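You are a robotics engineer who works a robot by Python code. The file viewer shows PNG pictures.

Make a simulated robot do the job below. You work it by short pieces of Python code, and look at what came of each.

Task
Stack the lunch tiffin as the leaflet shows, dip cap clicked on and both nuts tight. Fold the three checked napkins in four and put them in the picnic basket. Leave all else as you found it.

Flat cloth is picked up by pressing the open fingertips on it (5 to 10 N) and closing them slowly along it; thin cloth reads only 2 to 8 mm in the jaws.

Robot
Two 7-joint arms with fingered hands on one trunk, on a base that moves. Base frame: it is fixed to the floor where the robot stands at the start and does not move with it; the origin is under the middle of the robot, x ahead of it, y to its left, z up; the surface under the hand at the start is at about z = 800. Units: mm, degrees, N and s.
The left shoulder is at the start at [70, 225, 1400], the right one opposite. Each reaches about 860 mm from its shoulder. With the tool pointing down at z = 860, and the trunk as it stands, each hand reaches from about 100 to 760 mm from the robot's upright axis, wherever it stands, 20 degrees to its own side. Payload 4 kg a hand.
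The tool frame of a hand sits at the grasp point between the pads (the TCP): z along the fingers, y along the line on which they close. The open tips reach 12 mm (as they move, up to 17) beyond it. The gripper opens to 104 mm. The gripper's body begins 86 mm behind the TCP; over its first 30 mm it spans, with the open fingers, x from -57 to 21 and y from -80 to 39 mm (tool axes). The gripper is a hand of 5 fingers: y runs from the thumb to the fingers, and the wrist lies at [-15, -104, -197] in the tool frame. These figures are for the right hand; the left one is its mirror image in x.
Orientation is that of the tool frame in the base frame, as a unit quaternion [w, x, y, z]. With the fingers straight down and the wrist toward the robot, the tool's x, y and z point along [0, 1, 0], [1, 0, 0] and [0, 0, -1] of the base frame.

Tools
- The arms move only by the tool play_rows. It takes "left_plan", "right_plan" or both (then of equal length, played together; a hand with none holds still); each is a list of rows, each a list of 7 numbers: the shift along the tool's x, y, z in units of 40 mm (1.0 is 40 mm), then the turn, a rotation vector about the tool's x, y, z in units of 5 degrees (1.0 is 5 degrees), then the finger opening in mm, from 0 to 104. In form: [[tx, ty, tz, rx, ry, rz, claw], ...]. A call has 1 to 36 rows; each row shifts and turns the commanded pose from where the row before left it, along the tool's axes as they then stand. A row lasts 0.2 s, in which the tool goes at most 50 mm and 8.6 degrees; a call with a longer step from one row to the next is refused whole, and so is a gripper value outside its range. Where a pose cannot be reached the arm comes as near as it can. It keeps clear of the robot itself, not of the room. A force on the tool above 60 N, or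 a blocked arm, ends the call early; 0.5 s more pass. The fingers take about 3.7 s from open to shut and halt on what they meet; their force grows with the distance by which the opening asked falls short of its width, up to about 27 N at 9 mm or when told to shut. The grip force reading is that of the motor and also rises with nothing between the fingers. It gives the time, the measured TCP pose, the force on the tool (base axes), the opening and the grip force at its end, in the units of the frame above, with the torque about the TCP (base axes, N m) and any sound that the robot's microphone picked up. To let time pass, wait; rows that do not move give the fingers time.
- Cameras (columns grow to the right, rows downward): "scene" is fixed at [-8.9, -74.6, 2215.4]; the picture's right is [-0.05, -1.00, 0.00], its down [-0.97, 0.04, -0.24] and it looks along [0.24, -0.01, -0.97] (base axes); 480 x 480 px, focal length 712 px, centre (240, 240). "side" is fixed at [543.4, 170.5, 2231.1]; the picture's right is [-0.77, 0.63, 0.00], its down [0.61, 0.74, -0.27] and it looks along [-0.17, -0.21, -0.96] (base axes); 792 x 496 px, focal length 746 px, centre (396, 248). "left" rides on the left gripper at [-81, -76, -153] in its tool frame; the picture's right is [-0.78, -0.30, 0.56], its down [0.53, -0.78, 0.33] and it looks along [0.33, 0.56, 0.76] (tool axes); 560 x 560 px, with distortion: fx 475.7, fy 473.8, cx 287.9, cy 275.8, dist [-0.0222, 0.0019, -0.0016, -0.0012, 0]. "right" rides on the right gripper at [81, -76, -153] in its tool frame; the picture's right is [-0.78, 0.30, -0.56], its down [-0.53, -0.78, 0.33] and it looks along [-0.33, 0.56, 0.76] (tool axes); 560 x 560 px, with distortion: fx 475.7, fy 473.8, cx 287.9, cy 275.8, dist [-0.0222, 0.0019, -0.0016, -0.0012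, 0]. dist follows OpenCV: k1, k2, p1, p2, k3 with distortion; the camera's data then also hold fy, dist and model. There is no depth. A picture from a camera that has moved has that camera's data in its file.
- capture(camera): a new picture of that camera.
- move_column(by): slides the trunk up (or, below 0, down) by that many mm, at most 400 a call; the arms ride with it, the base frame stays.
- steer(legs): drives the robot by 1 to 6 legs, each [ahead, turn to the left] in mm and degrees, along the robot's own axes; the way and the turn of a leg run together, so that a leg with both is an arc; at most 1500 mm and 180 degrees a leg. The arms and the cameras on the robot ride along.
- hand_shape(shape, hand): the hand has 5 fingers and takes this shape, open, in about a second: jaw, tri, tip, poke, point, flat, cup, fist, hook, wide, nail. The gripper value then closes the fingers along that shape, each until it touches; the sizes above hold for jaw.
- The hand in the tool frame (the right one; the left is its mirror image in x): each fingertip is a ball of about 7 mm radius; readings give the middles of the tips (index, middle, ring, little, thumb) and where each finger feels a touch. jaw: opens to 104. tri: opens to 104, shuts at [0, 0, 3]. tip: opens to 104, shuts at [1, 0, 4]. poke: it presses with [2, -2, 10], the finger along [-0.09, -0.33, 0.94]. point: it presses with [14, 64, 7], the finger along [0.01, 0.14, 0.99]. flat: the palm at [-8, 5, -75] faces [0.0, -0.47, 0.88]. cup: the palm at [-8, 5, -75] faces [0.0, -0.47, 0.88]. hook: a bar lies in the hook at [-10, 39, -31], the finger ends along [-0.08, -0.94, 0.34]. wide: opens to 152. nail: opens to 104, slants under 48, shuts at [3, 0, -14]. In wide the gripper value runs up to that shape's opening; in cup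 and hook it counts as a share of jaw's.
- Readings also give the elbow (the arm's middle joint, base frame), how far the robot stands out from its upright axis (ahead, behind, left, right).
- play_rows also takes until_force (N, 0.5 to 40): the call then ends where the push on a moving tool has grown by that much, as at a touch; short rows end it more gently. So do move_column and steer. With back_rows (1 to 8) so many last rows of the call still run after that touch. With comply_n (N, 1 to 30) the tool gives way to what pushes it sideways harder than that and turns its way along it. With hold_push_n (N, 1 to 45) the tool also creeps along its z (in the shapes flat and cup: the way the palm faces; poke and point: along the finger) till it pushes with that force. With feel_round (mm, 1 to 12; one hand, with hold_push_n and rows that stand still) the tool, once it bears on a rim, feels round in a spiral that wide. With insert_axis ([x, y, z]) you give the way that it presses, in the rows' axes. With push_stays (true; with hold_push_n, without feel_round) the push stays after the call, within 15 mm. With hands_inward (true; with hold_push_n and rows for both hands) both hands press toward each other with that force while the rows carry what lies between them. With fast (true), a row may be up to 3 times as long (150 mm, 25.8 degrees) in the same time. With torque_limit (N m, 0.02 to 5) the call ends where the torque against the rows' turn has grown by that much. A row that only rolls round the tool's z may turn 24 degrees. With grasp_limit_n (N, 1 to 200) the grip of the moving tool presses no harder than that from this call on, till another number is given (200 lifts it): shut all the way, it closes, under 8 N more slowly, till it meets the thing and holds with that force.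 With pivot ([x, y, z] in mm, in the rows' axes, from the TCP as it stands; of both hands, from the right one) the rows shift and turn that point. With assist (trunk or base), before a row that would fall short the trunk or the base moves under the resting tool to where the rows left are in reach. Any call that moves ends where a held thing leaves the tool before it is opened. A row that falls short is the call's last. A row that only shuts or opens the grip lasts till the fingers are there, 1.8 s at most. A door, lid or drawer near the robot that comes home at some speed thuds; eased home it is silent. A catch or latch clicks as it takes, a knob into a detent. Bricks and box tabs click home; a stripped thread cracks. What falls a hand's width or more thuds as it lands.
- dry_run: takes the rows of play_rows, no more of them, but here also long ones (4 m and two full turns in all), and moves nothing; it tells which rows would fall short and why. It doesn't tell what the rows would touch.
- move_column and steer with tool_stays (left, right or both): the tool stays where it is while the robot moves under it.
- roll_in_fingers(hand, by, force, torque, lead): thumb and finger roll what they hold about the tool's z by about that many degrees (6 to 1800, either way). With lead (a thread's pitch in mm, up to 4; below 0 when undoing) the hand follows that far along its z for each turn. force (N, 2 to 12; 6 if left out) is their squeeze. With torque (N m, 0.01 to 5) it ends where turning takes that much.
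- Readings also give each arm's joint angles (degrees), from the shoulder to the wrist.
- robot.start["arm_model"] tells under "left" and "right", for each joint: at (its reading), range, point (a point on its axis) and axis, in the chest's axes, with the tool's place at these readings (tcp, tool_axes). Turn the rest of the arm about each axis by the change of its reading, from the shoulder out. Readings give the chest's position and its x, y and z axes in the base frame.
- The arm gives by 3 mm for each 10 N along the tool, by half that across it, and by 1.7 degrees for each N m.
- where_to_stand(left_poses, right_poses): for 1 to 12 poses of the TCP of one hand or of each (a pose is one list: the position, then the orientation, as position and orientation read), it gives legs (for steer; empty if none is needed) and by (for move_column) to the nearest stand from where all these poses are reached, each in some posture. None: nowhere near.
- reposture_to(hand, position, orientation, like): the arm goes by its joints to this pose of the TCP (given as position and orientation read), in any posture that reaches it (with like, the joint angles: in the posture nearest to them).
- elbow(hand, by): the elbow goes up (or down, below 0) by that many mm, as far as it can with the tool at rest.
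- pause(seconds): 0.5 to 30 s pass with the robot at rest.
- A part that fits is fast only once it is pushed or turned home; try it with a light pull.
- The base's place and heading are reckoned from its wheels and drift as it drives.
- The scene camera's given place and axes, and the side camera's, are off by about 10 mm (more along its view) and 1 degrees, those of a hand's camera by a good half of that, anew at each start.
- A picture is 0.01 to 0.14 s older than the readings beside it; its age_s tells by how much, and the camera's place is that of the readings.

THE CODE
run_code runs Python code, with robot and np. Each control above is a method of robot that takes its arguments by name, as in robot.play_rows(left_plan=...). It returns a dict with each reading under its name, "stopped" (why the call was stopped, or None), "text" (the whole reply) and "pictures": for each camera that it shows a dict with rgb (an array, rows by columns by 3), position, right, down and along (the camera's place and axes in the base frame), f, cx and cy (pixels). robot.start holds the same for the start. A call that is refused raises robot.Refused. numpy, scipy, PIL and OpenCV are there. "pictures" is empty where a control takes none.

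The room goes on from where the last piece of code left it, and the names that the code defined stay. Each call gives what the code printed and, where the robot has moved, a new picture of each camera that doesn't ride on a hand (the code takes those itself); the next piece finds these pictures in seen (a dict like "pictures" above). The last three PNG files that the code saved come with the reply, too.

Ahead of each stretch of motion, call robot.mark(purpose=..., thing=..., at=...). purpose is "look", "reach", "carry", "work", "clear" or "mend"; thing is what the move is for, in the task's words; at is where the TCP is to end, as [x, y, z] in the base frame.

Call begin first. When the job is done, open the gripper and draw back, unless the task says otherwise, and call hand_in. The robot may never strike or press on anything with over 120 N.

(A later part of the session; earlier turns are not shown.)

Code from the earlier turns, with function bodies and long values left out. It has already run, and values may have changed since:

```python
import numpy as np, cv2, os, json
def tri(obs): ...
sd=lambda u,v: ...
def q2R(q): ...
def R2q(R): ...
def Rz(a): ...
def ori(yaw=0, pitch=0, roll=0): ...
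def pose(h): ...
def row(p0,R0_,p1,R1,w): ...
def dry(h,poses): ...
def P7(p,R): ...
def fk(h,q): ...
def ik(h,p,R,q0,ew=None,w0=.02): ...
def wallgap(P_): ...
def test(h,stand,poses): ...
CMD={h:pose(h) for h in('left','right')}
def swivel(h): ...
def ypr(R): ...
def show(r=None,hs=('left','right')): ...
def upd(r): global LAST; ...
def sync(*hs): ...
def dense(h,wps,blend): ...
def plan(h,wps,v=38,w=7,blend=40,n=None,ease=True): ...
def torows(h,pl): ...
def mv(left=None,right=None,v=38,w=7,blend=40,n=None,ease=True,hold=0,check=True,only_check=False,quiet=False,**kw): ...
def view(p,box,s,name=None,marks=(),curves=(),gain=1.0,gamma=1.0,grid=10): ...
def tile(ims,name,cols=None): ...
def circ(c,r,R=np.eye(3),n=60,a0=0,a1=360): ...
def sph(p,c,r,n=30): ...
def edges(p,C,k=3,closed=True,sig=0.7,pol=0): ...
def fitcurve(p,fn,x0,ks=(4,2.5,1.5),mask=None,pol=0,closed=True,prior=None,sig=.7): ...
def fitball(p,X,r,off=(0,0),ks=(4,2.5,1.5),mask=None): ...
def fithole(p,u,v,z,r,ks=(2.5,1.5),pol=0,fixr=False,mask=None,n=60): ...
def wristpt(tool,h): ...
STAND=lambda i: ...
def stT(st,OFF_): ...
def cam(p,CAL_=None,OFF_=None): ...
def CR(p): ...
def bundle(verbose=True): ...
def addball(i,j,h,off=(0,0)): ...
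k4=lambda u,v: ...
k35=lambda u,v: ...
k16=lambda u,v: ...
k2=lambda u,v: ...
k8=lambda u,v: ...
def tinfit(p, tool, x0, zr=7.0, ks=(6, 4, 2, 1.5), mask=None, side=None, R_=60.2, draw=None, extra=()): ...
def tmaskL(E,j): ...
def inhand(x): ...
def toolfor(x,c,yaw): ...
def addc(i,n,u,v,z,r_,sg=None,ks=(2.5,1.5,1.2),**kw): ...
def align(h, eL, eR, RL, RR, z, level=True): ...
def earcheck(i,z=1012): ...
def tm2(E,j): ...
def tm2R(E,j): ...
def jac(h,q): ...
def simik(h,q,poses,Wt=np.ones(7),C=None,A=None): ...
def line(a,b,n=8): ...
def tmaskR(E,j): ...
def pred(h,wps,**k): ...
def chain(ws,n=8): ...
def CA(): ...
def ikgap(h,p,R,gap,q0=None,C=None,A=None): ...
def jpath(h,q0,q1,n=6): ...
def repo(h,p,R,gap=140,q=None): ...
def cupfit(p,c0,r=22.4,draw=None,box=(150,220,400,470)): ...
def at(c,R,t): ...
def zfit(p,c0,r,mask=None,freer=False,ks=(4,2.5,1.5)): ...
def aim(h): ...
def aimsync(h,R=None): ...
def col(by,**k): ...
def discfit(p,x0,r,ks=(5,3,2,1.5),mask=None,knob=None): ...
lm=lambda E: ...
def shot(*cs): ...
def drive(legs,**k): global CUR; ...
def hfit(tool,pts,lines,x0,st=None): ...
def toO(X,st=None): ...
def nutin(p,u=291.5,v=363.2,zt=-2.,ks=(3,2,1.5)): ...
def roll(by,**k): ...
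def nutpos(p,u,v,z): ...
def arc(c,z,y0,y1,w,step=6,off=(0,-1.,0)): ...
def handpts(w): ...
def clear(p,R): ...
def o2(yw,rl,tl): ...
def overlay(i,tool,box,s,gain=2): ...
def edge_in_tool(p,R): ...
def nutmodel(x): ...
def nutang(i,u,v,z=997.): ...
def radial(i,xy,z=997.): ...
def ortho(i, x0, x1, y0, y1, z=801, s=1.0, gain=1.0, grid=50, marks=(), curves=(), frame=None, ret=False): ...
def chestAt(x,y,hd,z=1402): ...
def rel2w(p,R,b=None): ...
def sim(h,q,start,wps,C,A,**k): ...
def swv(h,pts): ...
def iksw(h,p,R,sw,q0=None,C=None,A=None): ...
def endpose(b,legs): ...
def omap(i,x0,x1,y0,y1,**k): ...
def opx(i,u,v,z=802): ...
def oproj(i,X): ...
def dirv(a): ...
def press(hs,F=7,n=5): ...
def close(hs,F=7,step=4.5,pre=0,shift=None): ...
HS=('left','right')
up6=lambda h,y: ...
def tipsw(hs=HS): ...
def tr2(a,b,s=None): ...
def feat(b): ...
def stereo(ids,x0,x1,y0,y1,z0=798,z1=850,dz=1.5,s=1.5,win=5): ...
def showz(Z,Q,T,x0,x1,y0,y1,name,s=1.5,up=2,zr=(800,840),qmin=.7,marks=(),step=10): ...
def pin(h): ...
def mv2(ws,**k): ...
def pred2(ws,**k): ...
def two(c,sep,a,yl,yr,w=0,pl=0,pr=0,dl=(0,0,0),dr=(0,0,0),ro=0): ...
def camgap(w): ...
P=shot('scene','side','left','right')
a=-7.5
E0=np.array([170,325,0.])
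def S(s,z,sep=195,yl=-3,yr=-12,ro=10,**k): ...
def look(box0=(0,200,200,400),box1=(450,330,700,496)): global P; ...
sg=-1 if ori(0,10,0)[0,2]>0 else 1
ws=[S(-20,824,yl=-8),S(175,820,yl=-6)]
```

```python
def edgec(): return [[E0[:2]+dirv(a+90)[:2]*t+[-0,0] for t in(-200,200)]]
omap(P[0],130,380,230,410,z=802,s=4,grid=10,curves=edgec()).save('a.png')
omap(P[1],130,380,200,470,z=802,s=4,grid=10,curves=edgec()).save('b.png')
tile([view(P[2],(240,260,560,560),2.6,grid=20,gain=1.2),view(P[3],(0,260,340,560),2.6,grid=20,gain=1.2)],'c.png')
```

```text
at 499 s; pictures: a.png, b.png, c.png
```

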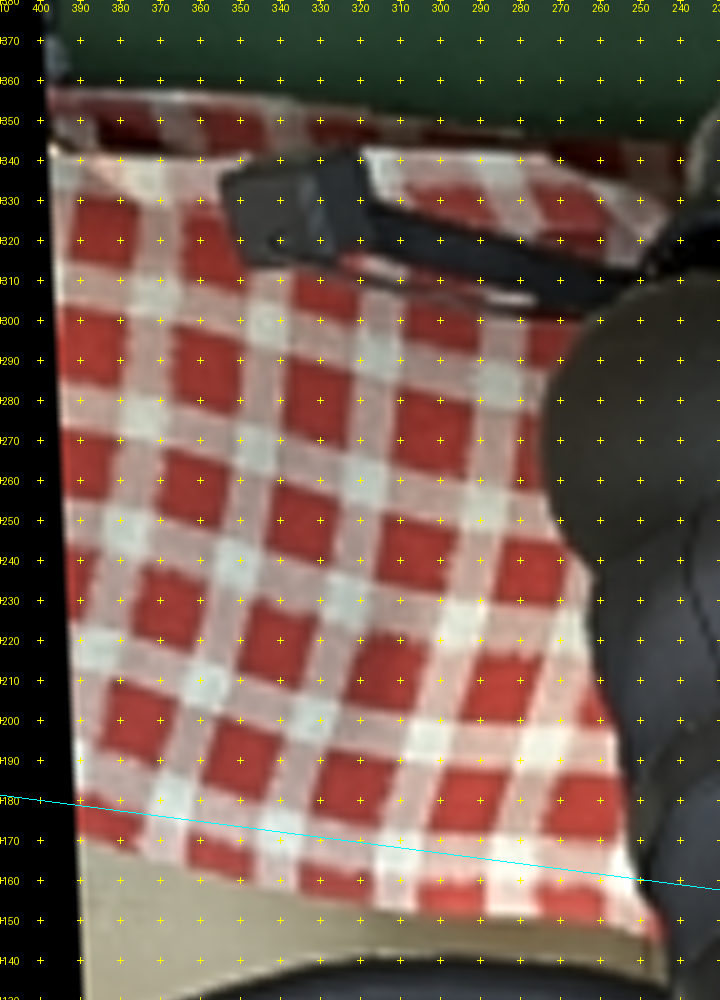

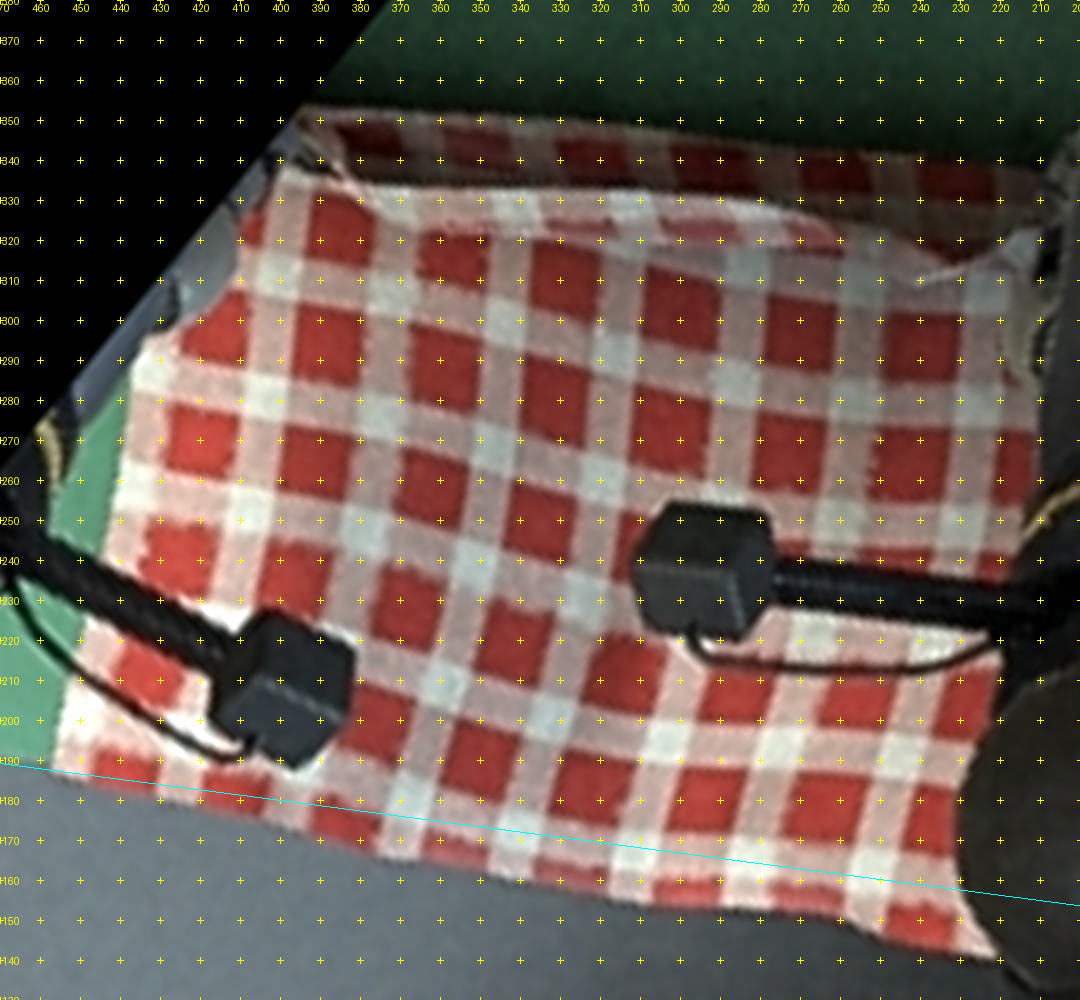

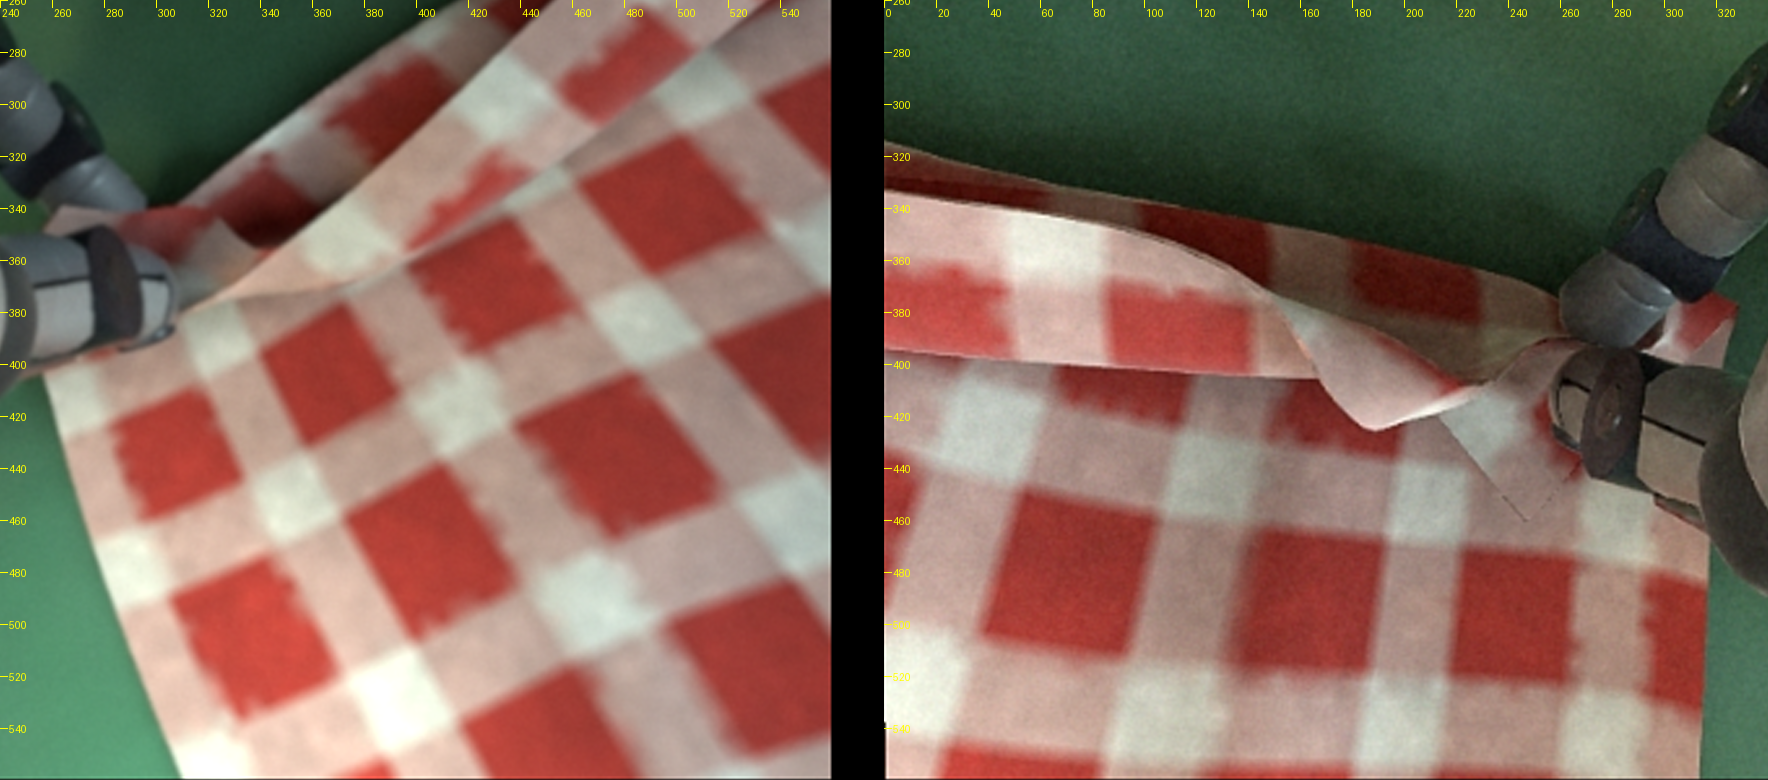

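```python
CMD['left']=(CMD['left'][0]+[0,0.5,-3.0],CMD['left'][1])
dl=np.array([6,4,0.]);dr=np.array([0,4,0.])
ws=[S(150,856,yl=-6,pl=-3,pr=-3),S(105,868,yl=-6,pl=-8,pr=-8,dl=dl*.6,dr=dr*.6),S(42,846,yl=-6,pl=-12,pr=-12,dl=dl,dr=dr)]
robot.mark(purpose='work',thing='red checked napkin',at=[float(x) for x in ws[-1][1][0]])
r=mv2(ws,v=12,blend=20)
look((0,220,200,400),(480,320,720,496))
tile([omap(p,110,330,160,480,z=803,s=2.4,grid=20,curves=edgec()) for p in P],'c.png',2)
```

```text
stopped: None | t 502.8 | {"left joints allow a turn about the tool's z of": [60.0, -70.0], "right joints allow a turn about the tool's z of": [70.0, -330.0], 'stops so far': 1}
left [225.5 422.2 852.3] ypr [-13.1 -13.1   9.9] dcmd [ 0.1 -0.4  1.9] F [0.1, -0.4, 1.2] T [0.19, 0.18, -0.26] w 0.8 g 12.4 elbow [61.0, 763.0, 1134.0] gap 1174 sw 28 q [8.0, 20.5, -69.3, 96.5, -1.1, -59.3, 62.0]
right [213.3 222.3 842.6] ypr [-19.7 -11.7 -10. ] dcmd [ 0.6  0.2 -0.2] F [2.7, 0.3, -0.8] T [0.04, 0.52, 0.03] w 0.2 g 14.1 elbow [-117.0, 69.0, 1177.0] gap 464 sw 42 q [-29.1, 27.4, -20.3, 106.7, -3.6, -46.3, 58.1]
base [-61.2, 444.3, -0.0] chest [-60.0, 439.2, 1445.2]
shots [(285, 'scene'), (286, 'side'), (287, 'left'), (288, 'right')]
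at 503 s; pictures: scene, side, a.png, b.png, c.png
```

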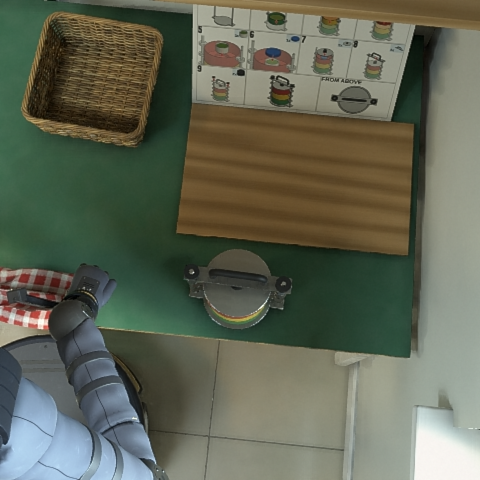

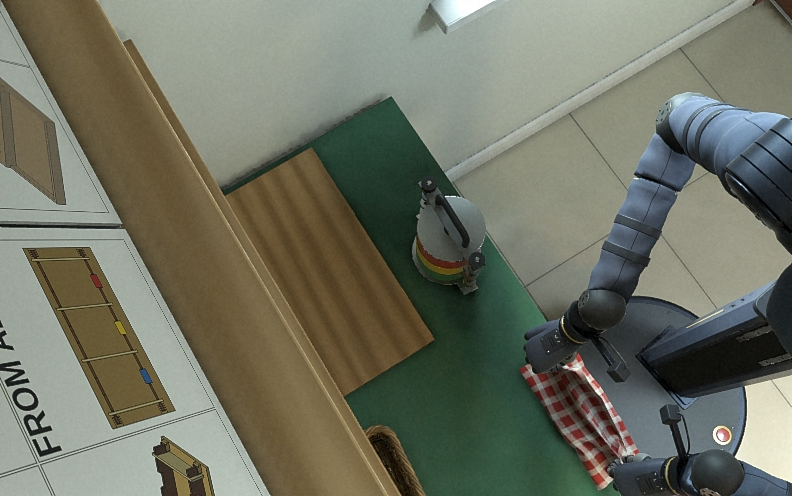

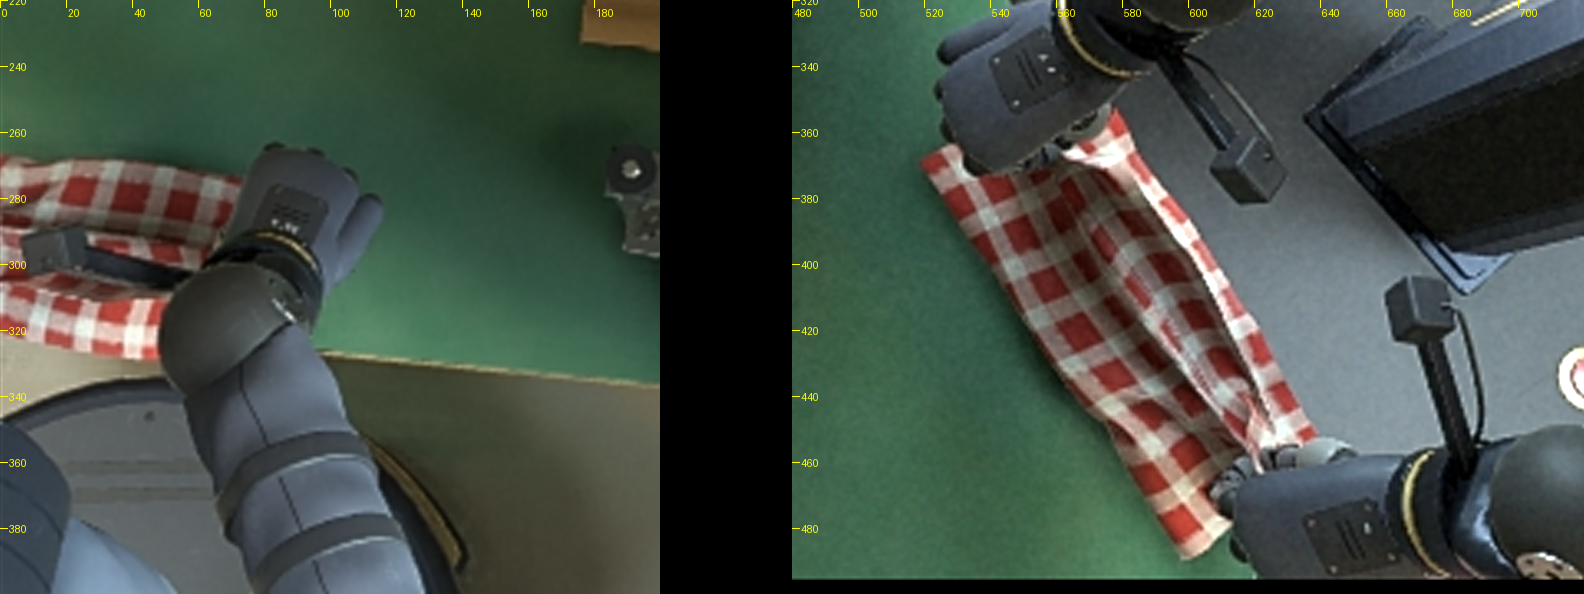

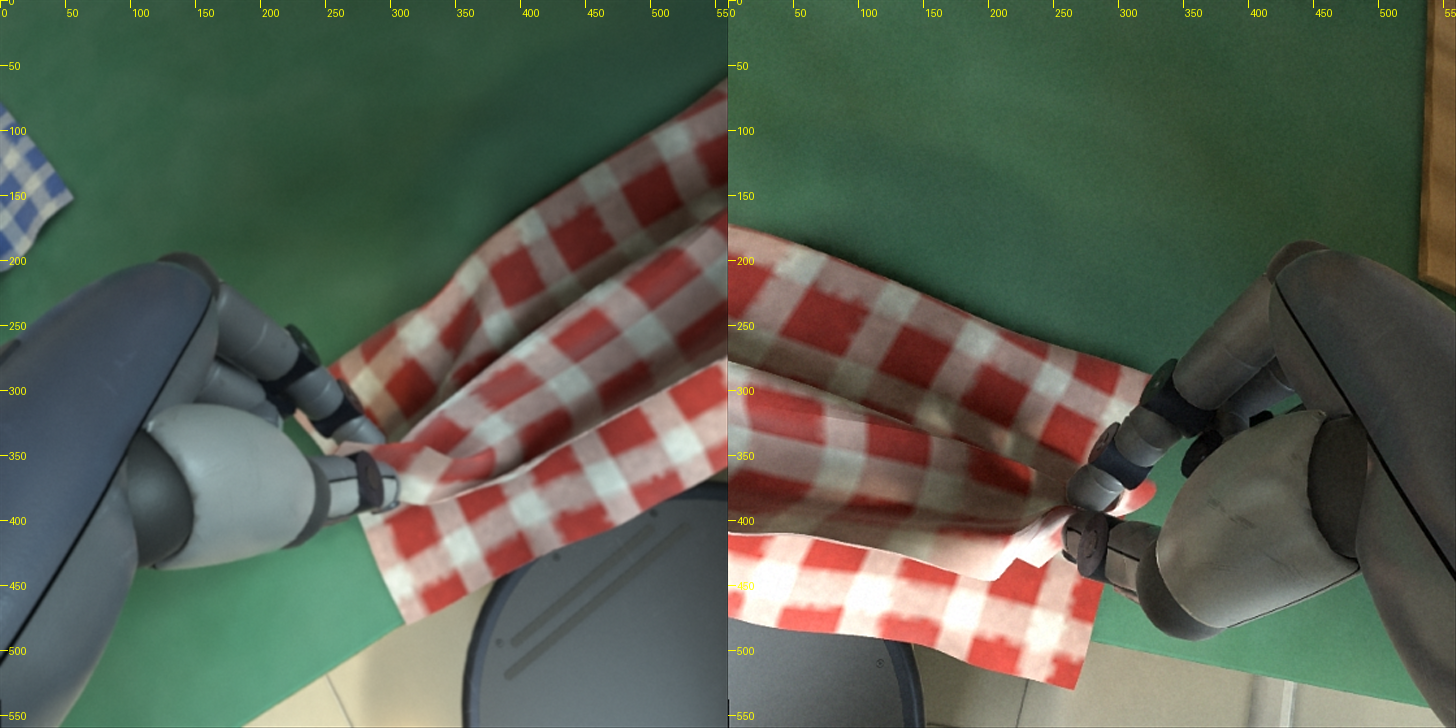

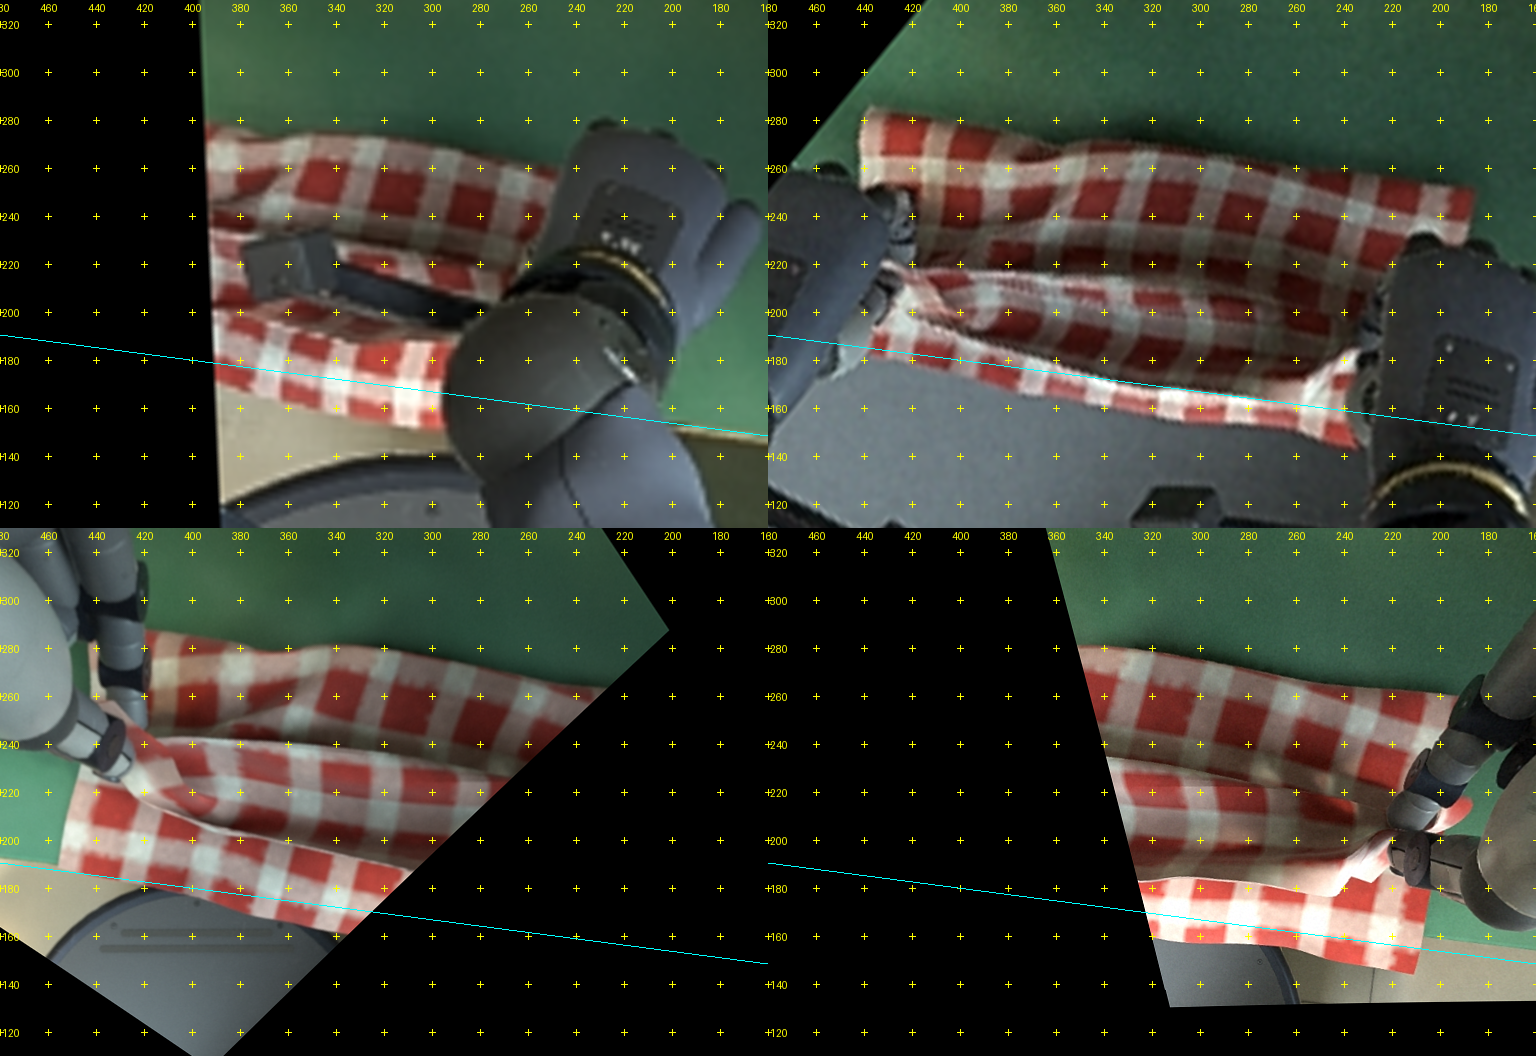

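```python
CMD['left']=(CMD['left'][0]+[0,0,1.5],CMD['left'][1])
dl=np.array([5,6,0.]);dr=np.array([-3,3,0.])
ws=[S(49,818,yl=-6,pl=-12,pr=-12,dl=dl,dr=dr)]
robot.mark(purpose='work',thing='red checked napkin',at=[float(x) for x in ws[-1][1][0]])
r=mv2(ws,v=8,blend=20)
print(tipsw(HS))
look((0,220,200,400),(480,320,720,496))
tile([omap(p,110,330,160,480,z=805,s=2.4,grid=20,curves=edgec()) for p in P],'c.png',2)
```

```text
stopped: None | t 504.5 | {"left joints allow a turn about the tool's z of": [50.0, -70.0], "right joints allow a turn about the tool's z of": [70.0, -330.0], 'stops so far': 1}
left [231.4 423.  822.3] ypr [-13.1 -13.1   9.9] dcmd [ 0.  -0.7 -0.1] F [-1.4, -1.2, 1.3] T [0.26, -0.08, -0.05] w 0.8 g 12.1 elbow [62.0, 753.0, 1131.0] gap 1164 sw 28 q [8.3, 18.8, -69.4, 89.3, -1.5, -53.7, 62.0]
right [217.5 220.2 814.5] ypr [-19.7 -11.7 -10. ] dcmd [ 0.8  0.  -0.3] F [0.4, 2.6, -0.7] T [-0.2, 0.09, 0.01] w 0.2 g 13.9 elbow [-105.0, 73.0, 1170.0] gap 470 sw 43 q [-26.3, 26.6, -22.0, 99.9, -4.3, -42.2, 59.2]
base [-61.2, 444.3, -0.0] chest [-59.8, 439.2, 1445.5]
left tips [[243.9, 419.2, 815.5], [229.2, 422.4, 818.9]] tool [[0.3, 14.2, 3.7], [-0.5, -1.1, 3.9]] T tool [-0.01, 0.28, -0.01]
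right tips [[210.3, 225.8, 818.5], [198.3, 225.1, 816.1]] tool [[3.5, -9.2, -1.6], [-1.5, -19.7, 2.2]] T tool [0.02, -0.22, 0.04]
None
shots [(289, 'scene'), (290, 'side'), (291, 'left'), (292, 'right')]
at 505 s; pictures: scene, side, a.png, b.png, c.png
```

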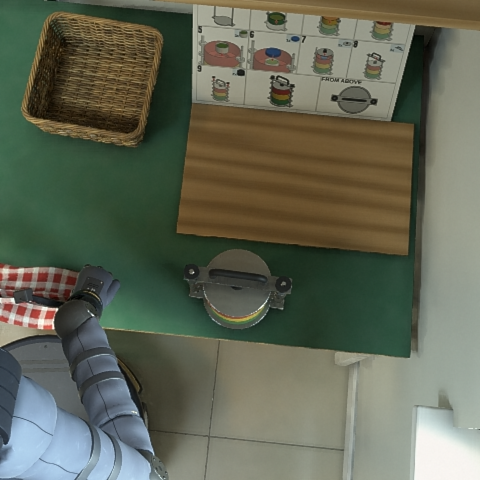

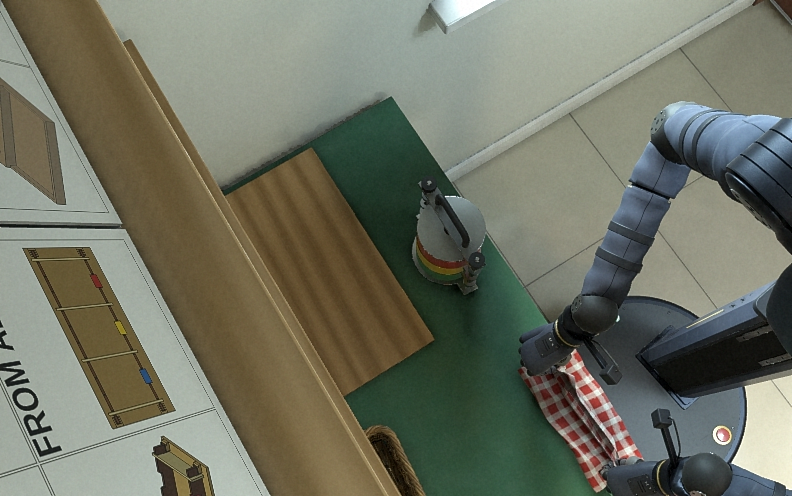

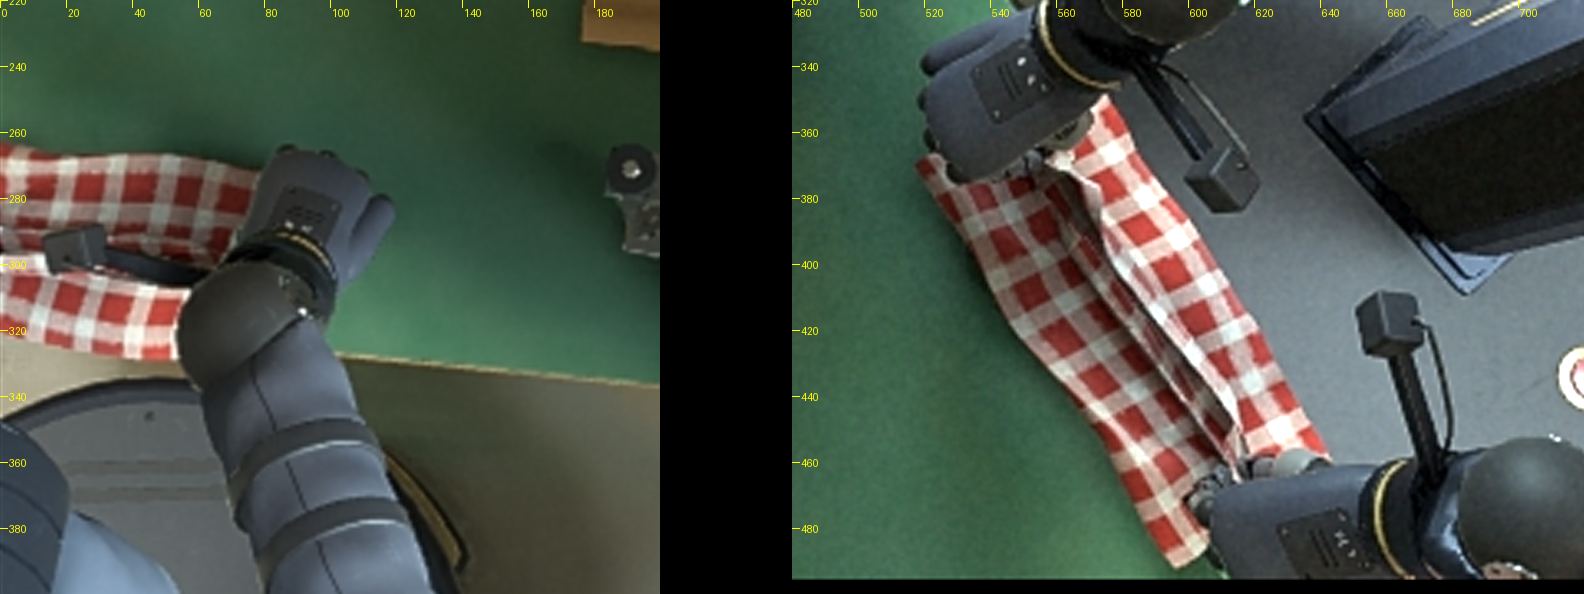

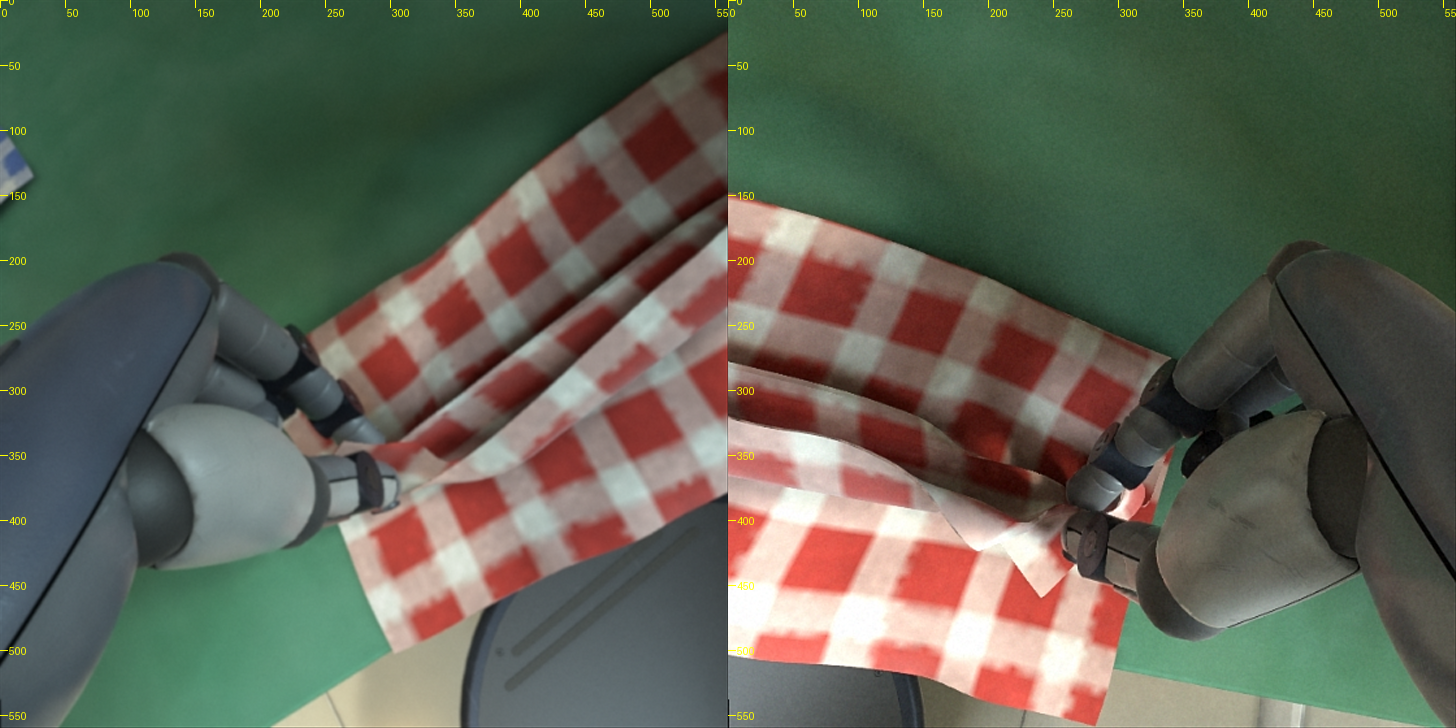

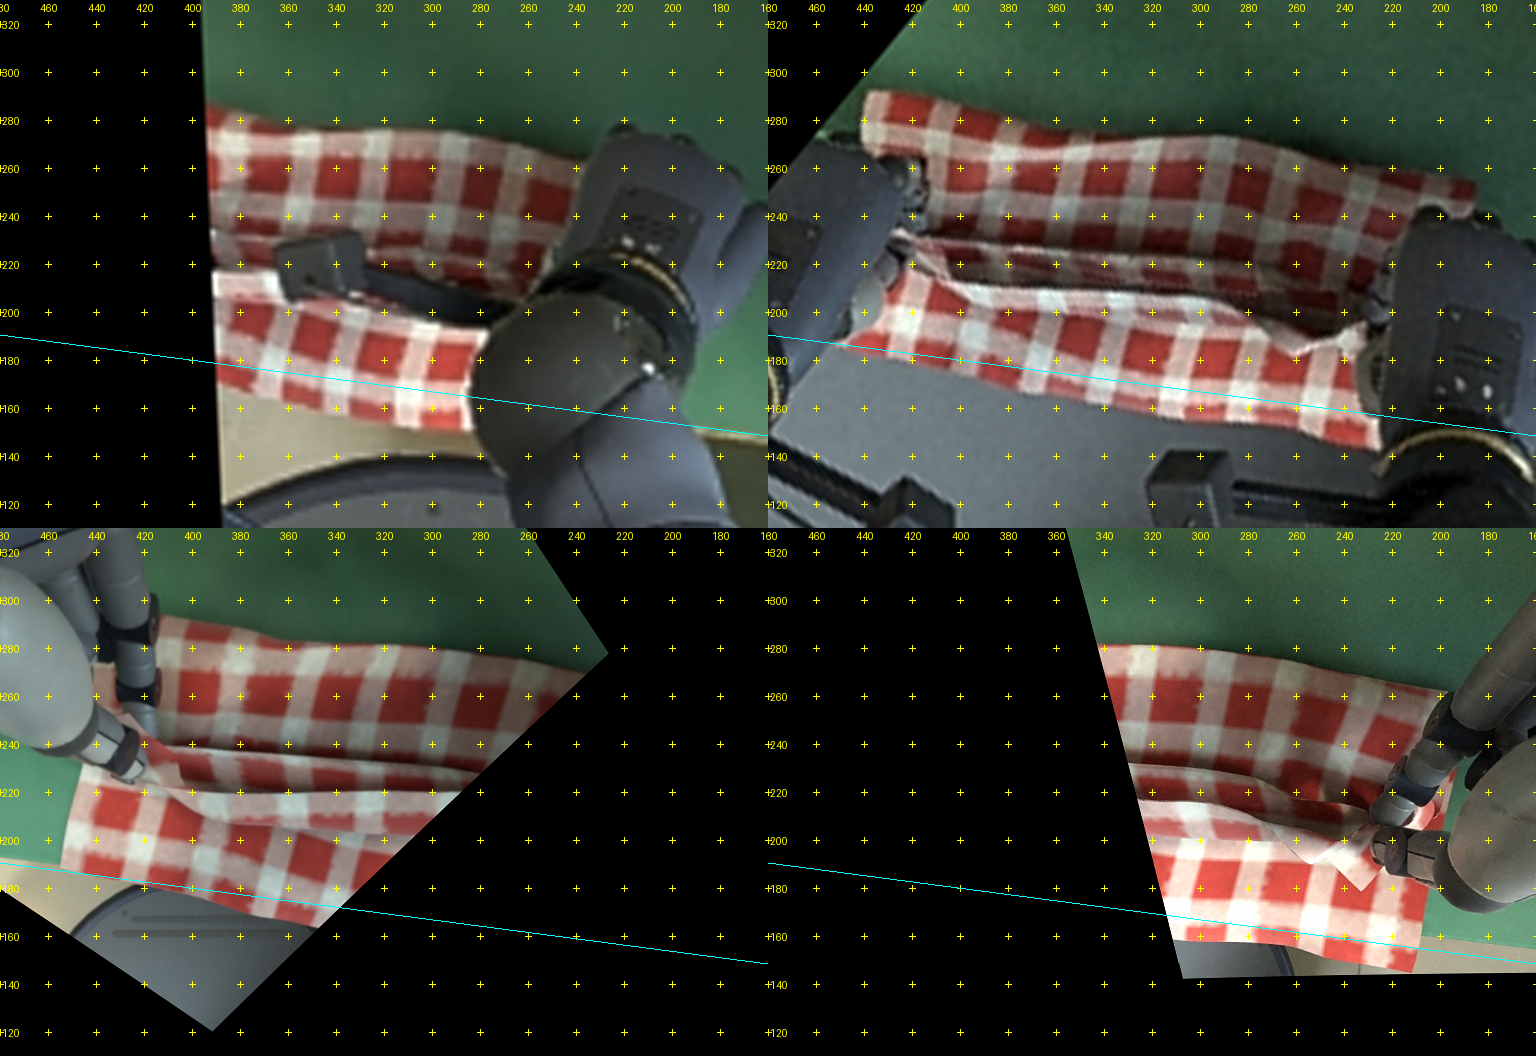

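```python
kw=dict(yl=-6,pl=-12,pr=-12,dl=dl,dr=dr)
ws=[S(47,824,w=22,**kw),S(44,832,w=36,**kw),S(40,900,w=50,sep=215,yl=-6,pl=-6,pr=-6)]
robot.mark(purpose='clear',thing='red checked napkin',at=[float(x) for x in ws[-1][1][0]])
r=mv2(ws[:2],n=7,blend=3,grasp_limit_n=200)
r=mv2(ws[2:],v=22)
look((0,220,200,400),(480,320,720,496))
tile([omap(p,110,330,160,480,z=805,s=2.4,grid=20,curves=edgec()) for p in P],'c.png',2)
```

```text
stopped: None | t 506.4 | {"left joints allow a turn about the tool's z of": [60.0, -70.0], "right joints allow a turn about the tool's z of": [70.0, -330.0], 'stops so far': 1}
left [226.5 424.1 836.7] ypr [-13.1 -13.1   9.9] dcmd [ 0.1 -0.3  0.3] F [0.0, 0.0, 1.2] T [0.13, 0.11, -0.24] w 35.1 g 0.0 elbow [59.0, 759.0, 1133.0] gap 1170 sw 28 q [7.7, 19.9, -69.1, 93.1, -1.6, -56.4, 61.9]
right [212.3 221.1 828.7] ypr [-19.8 -11.7 -10. ] dcmd [ 0.6  0.3 -0.1] F [0.2, 0.1, -1.8] T [0.2, 0.12, -0.19] w 35.3 g 0.1 elbow [-113.0, 69.0, 1175.0] gap 465 sw 43 q [-28.2, 27.3, -21.4, 103.5, -4.4, -44.1, 59.3]
base [-61.2, 444.3, -0.0] chest [-59.9, 439.2, 1445.5]
stopped: None | t 507.9 | {"left joints allow a turn about the tool's z of": [70.0, -70.0], "right joints allow a turn about the tool's z of": [70.0, -60.0], 'stops so far': 1}
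left [219.2 428.1 904.5] ypr [-13.2  -6.8   9.9] dcmd [ 0.9 -0.7  0.7] F [1.2, -1.8, -0.2] T [0.24, 0.22, -0.14] w 48.8 g 0.0 elbow [41.0, 784.0, 1138.0] gap 1192 sw 24 q [4.6, 24.5, -68.9, 109.2, -9.0, -64.3, 64.8]
right [210.1 208.1 897.8] ypr [-19.7  -6.2 -10. ] dcmd [ 0.5  0.  -0.5] F [0.9, -0.5, -1.1] T [0.09, 0.08, -0.04] w 48.8 g 0.0 elbow [-147.0, 56.0, 1201.0] gap 447 sw 46 q [-36.6, 29.6, -16.0, 118.6, -8.7, -48.3, 60.9]
base [-61.2, 444.3, -0.0] chest [-59.9, 439.0, 1444.7]
shots [(293, 'scene'), (294, 'side'), (295, 'left'), (296, 'right')]
at 508 s; pictures: scene, side, a.png, b.png, c.png
```

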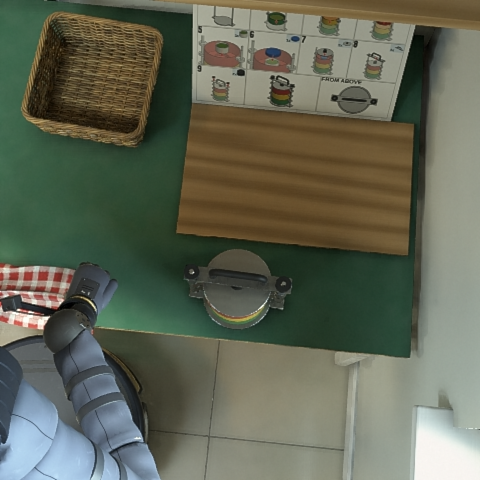

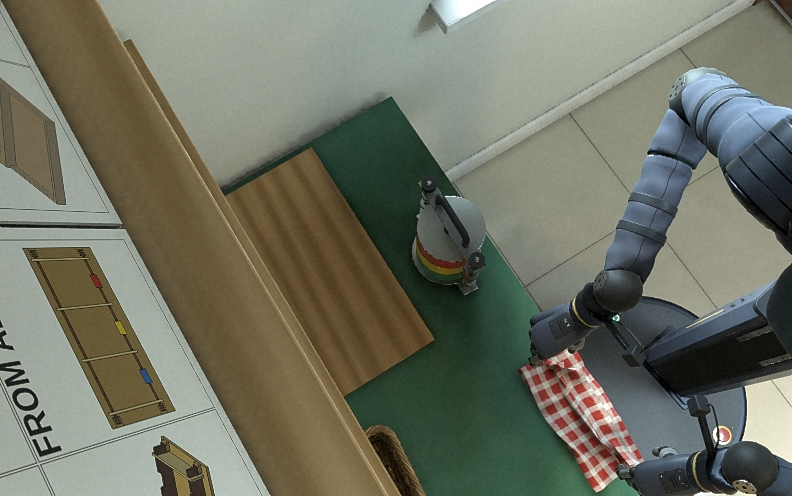

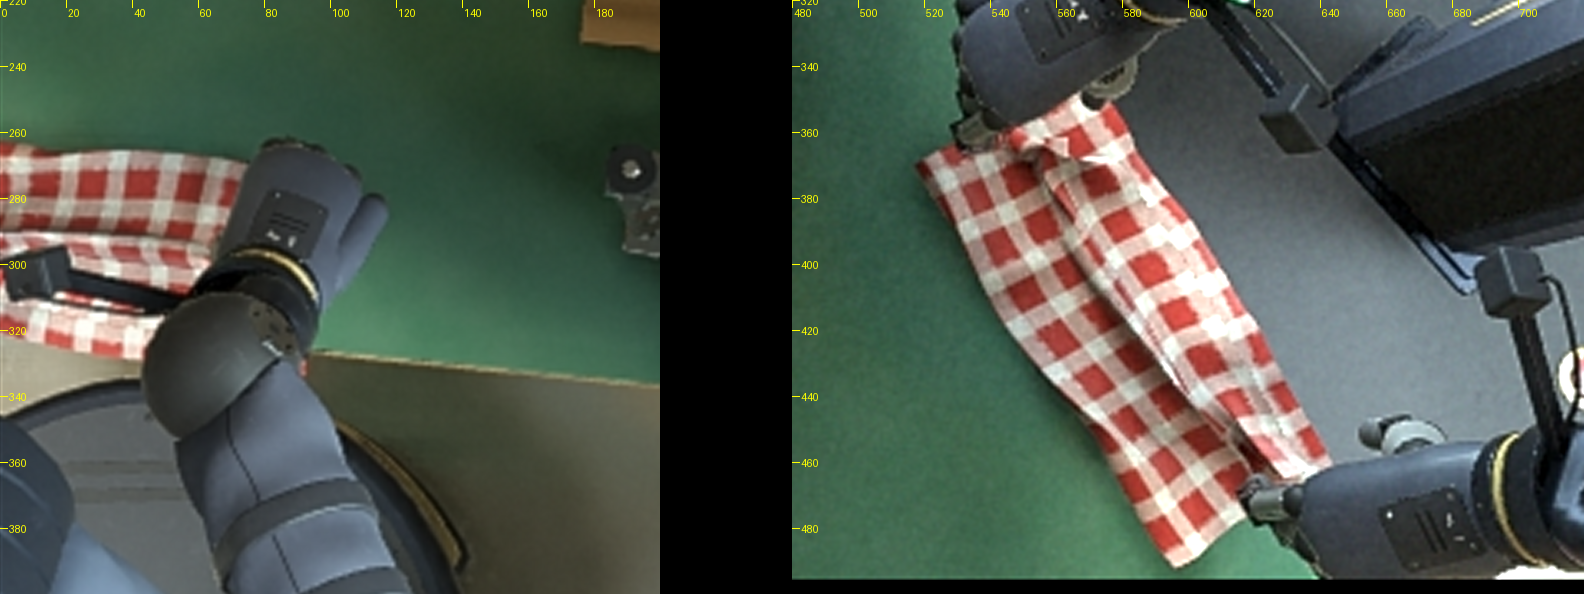

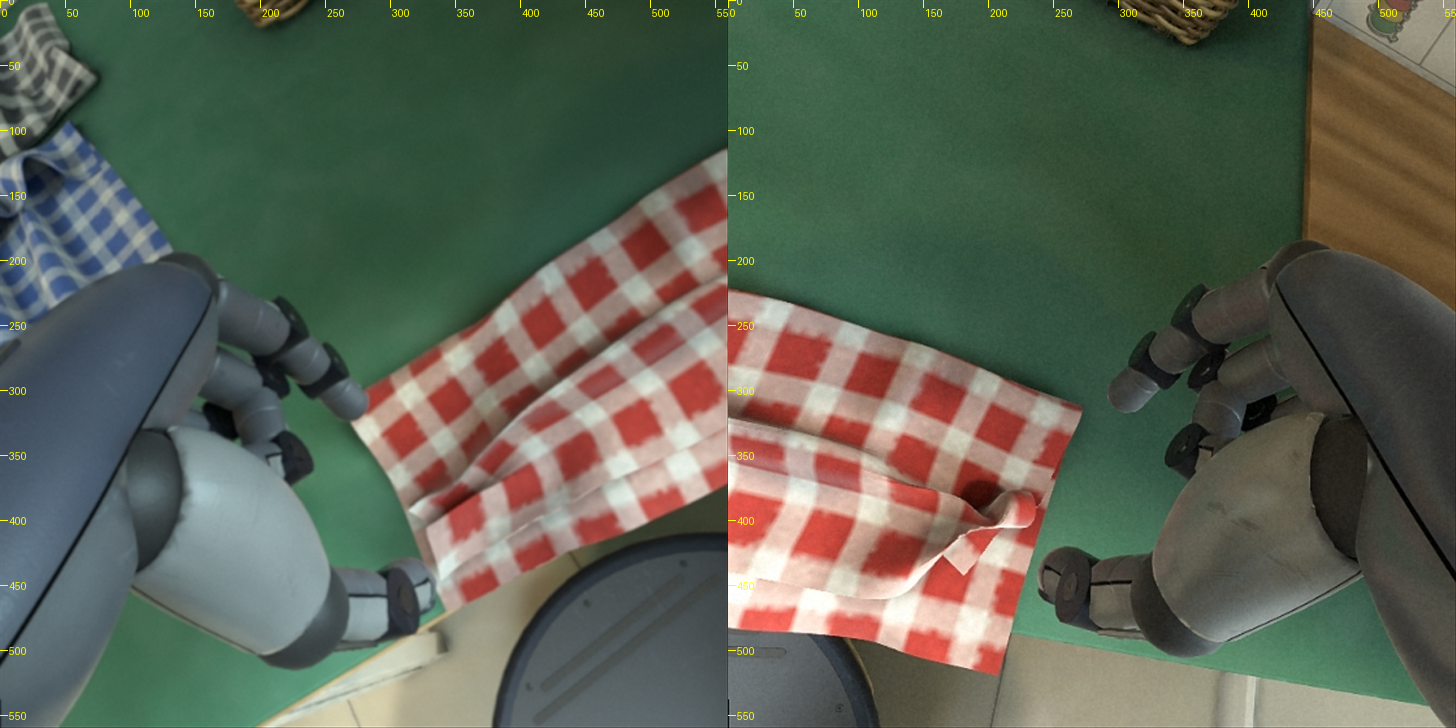

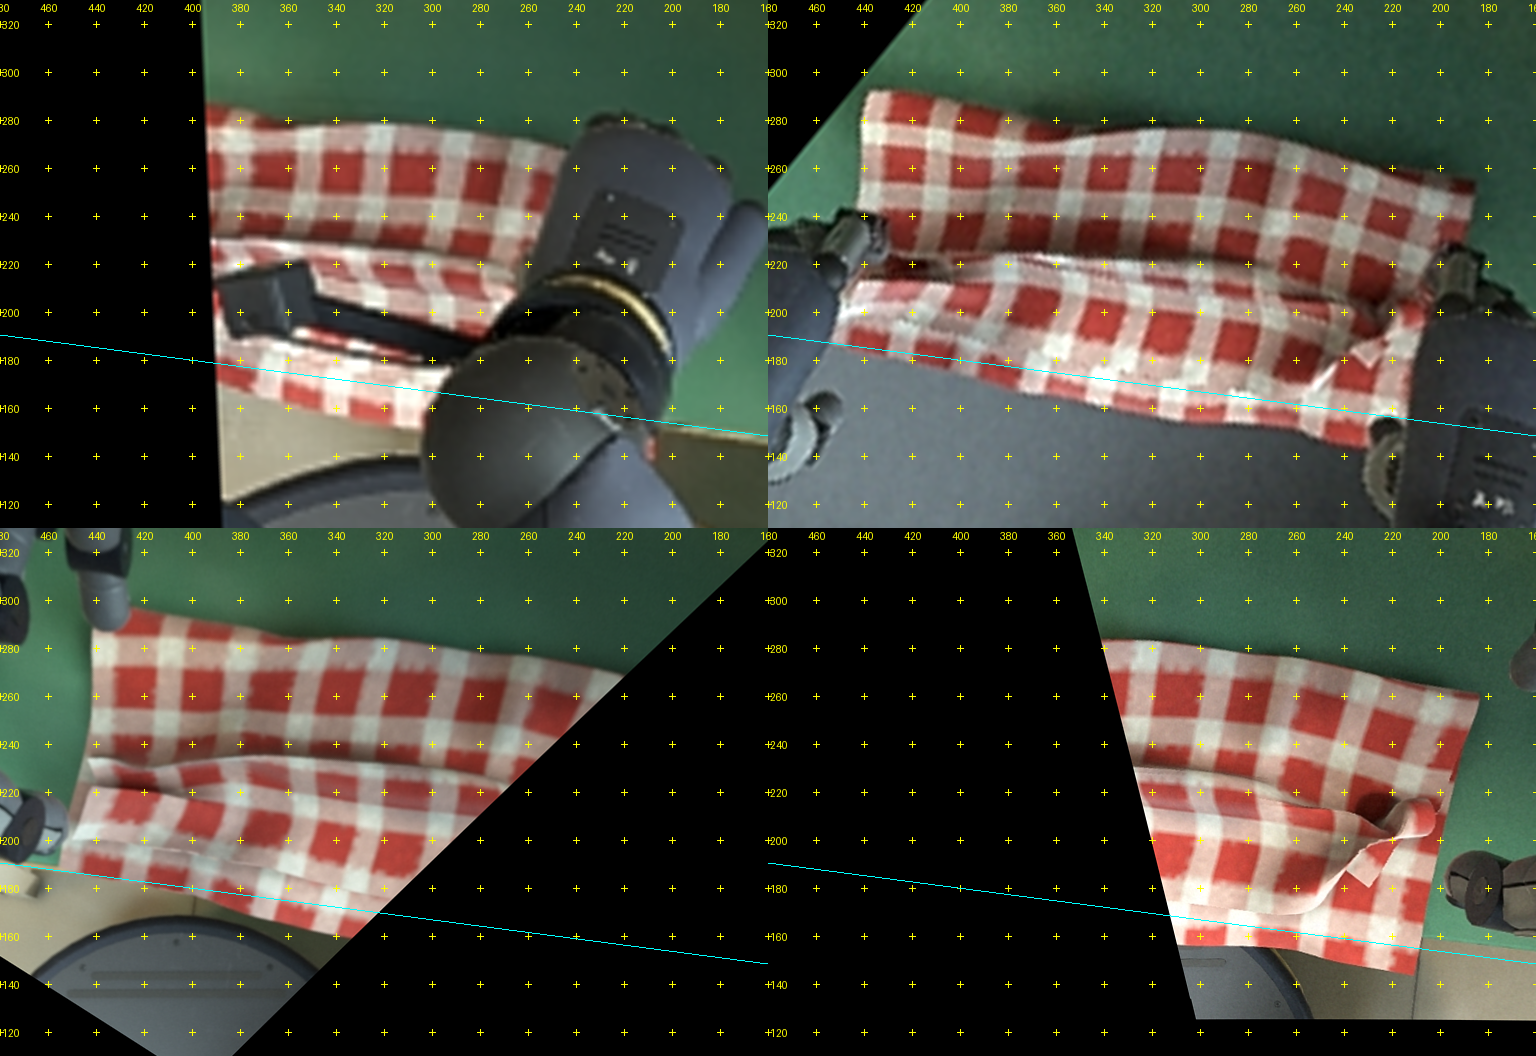

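```python
view(P[3],(80,290,300,540),4.4,'a.png',grid=20,gain=1.05)
view(P[2],(260,240,500,490),4.4,'b.png',grid=20,gain=1.1)
```

```text
at 508 s; pictures: a.png, b.png
```

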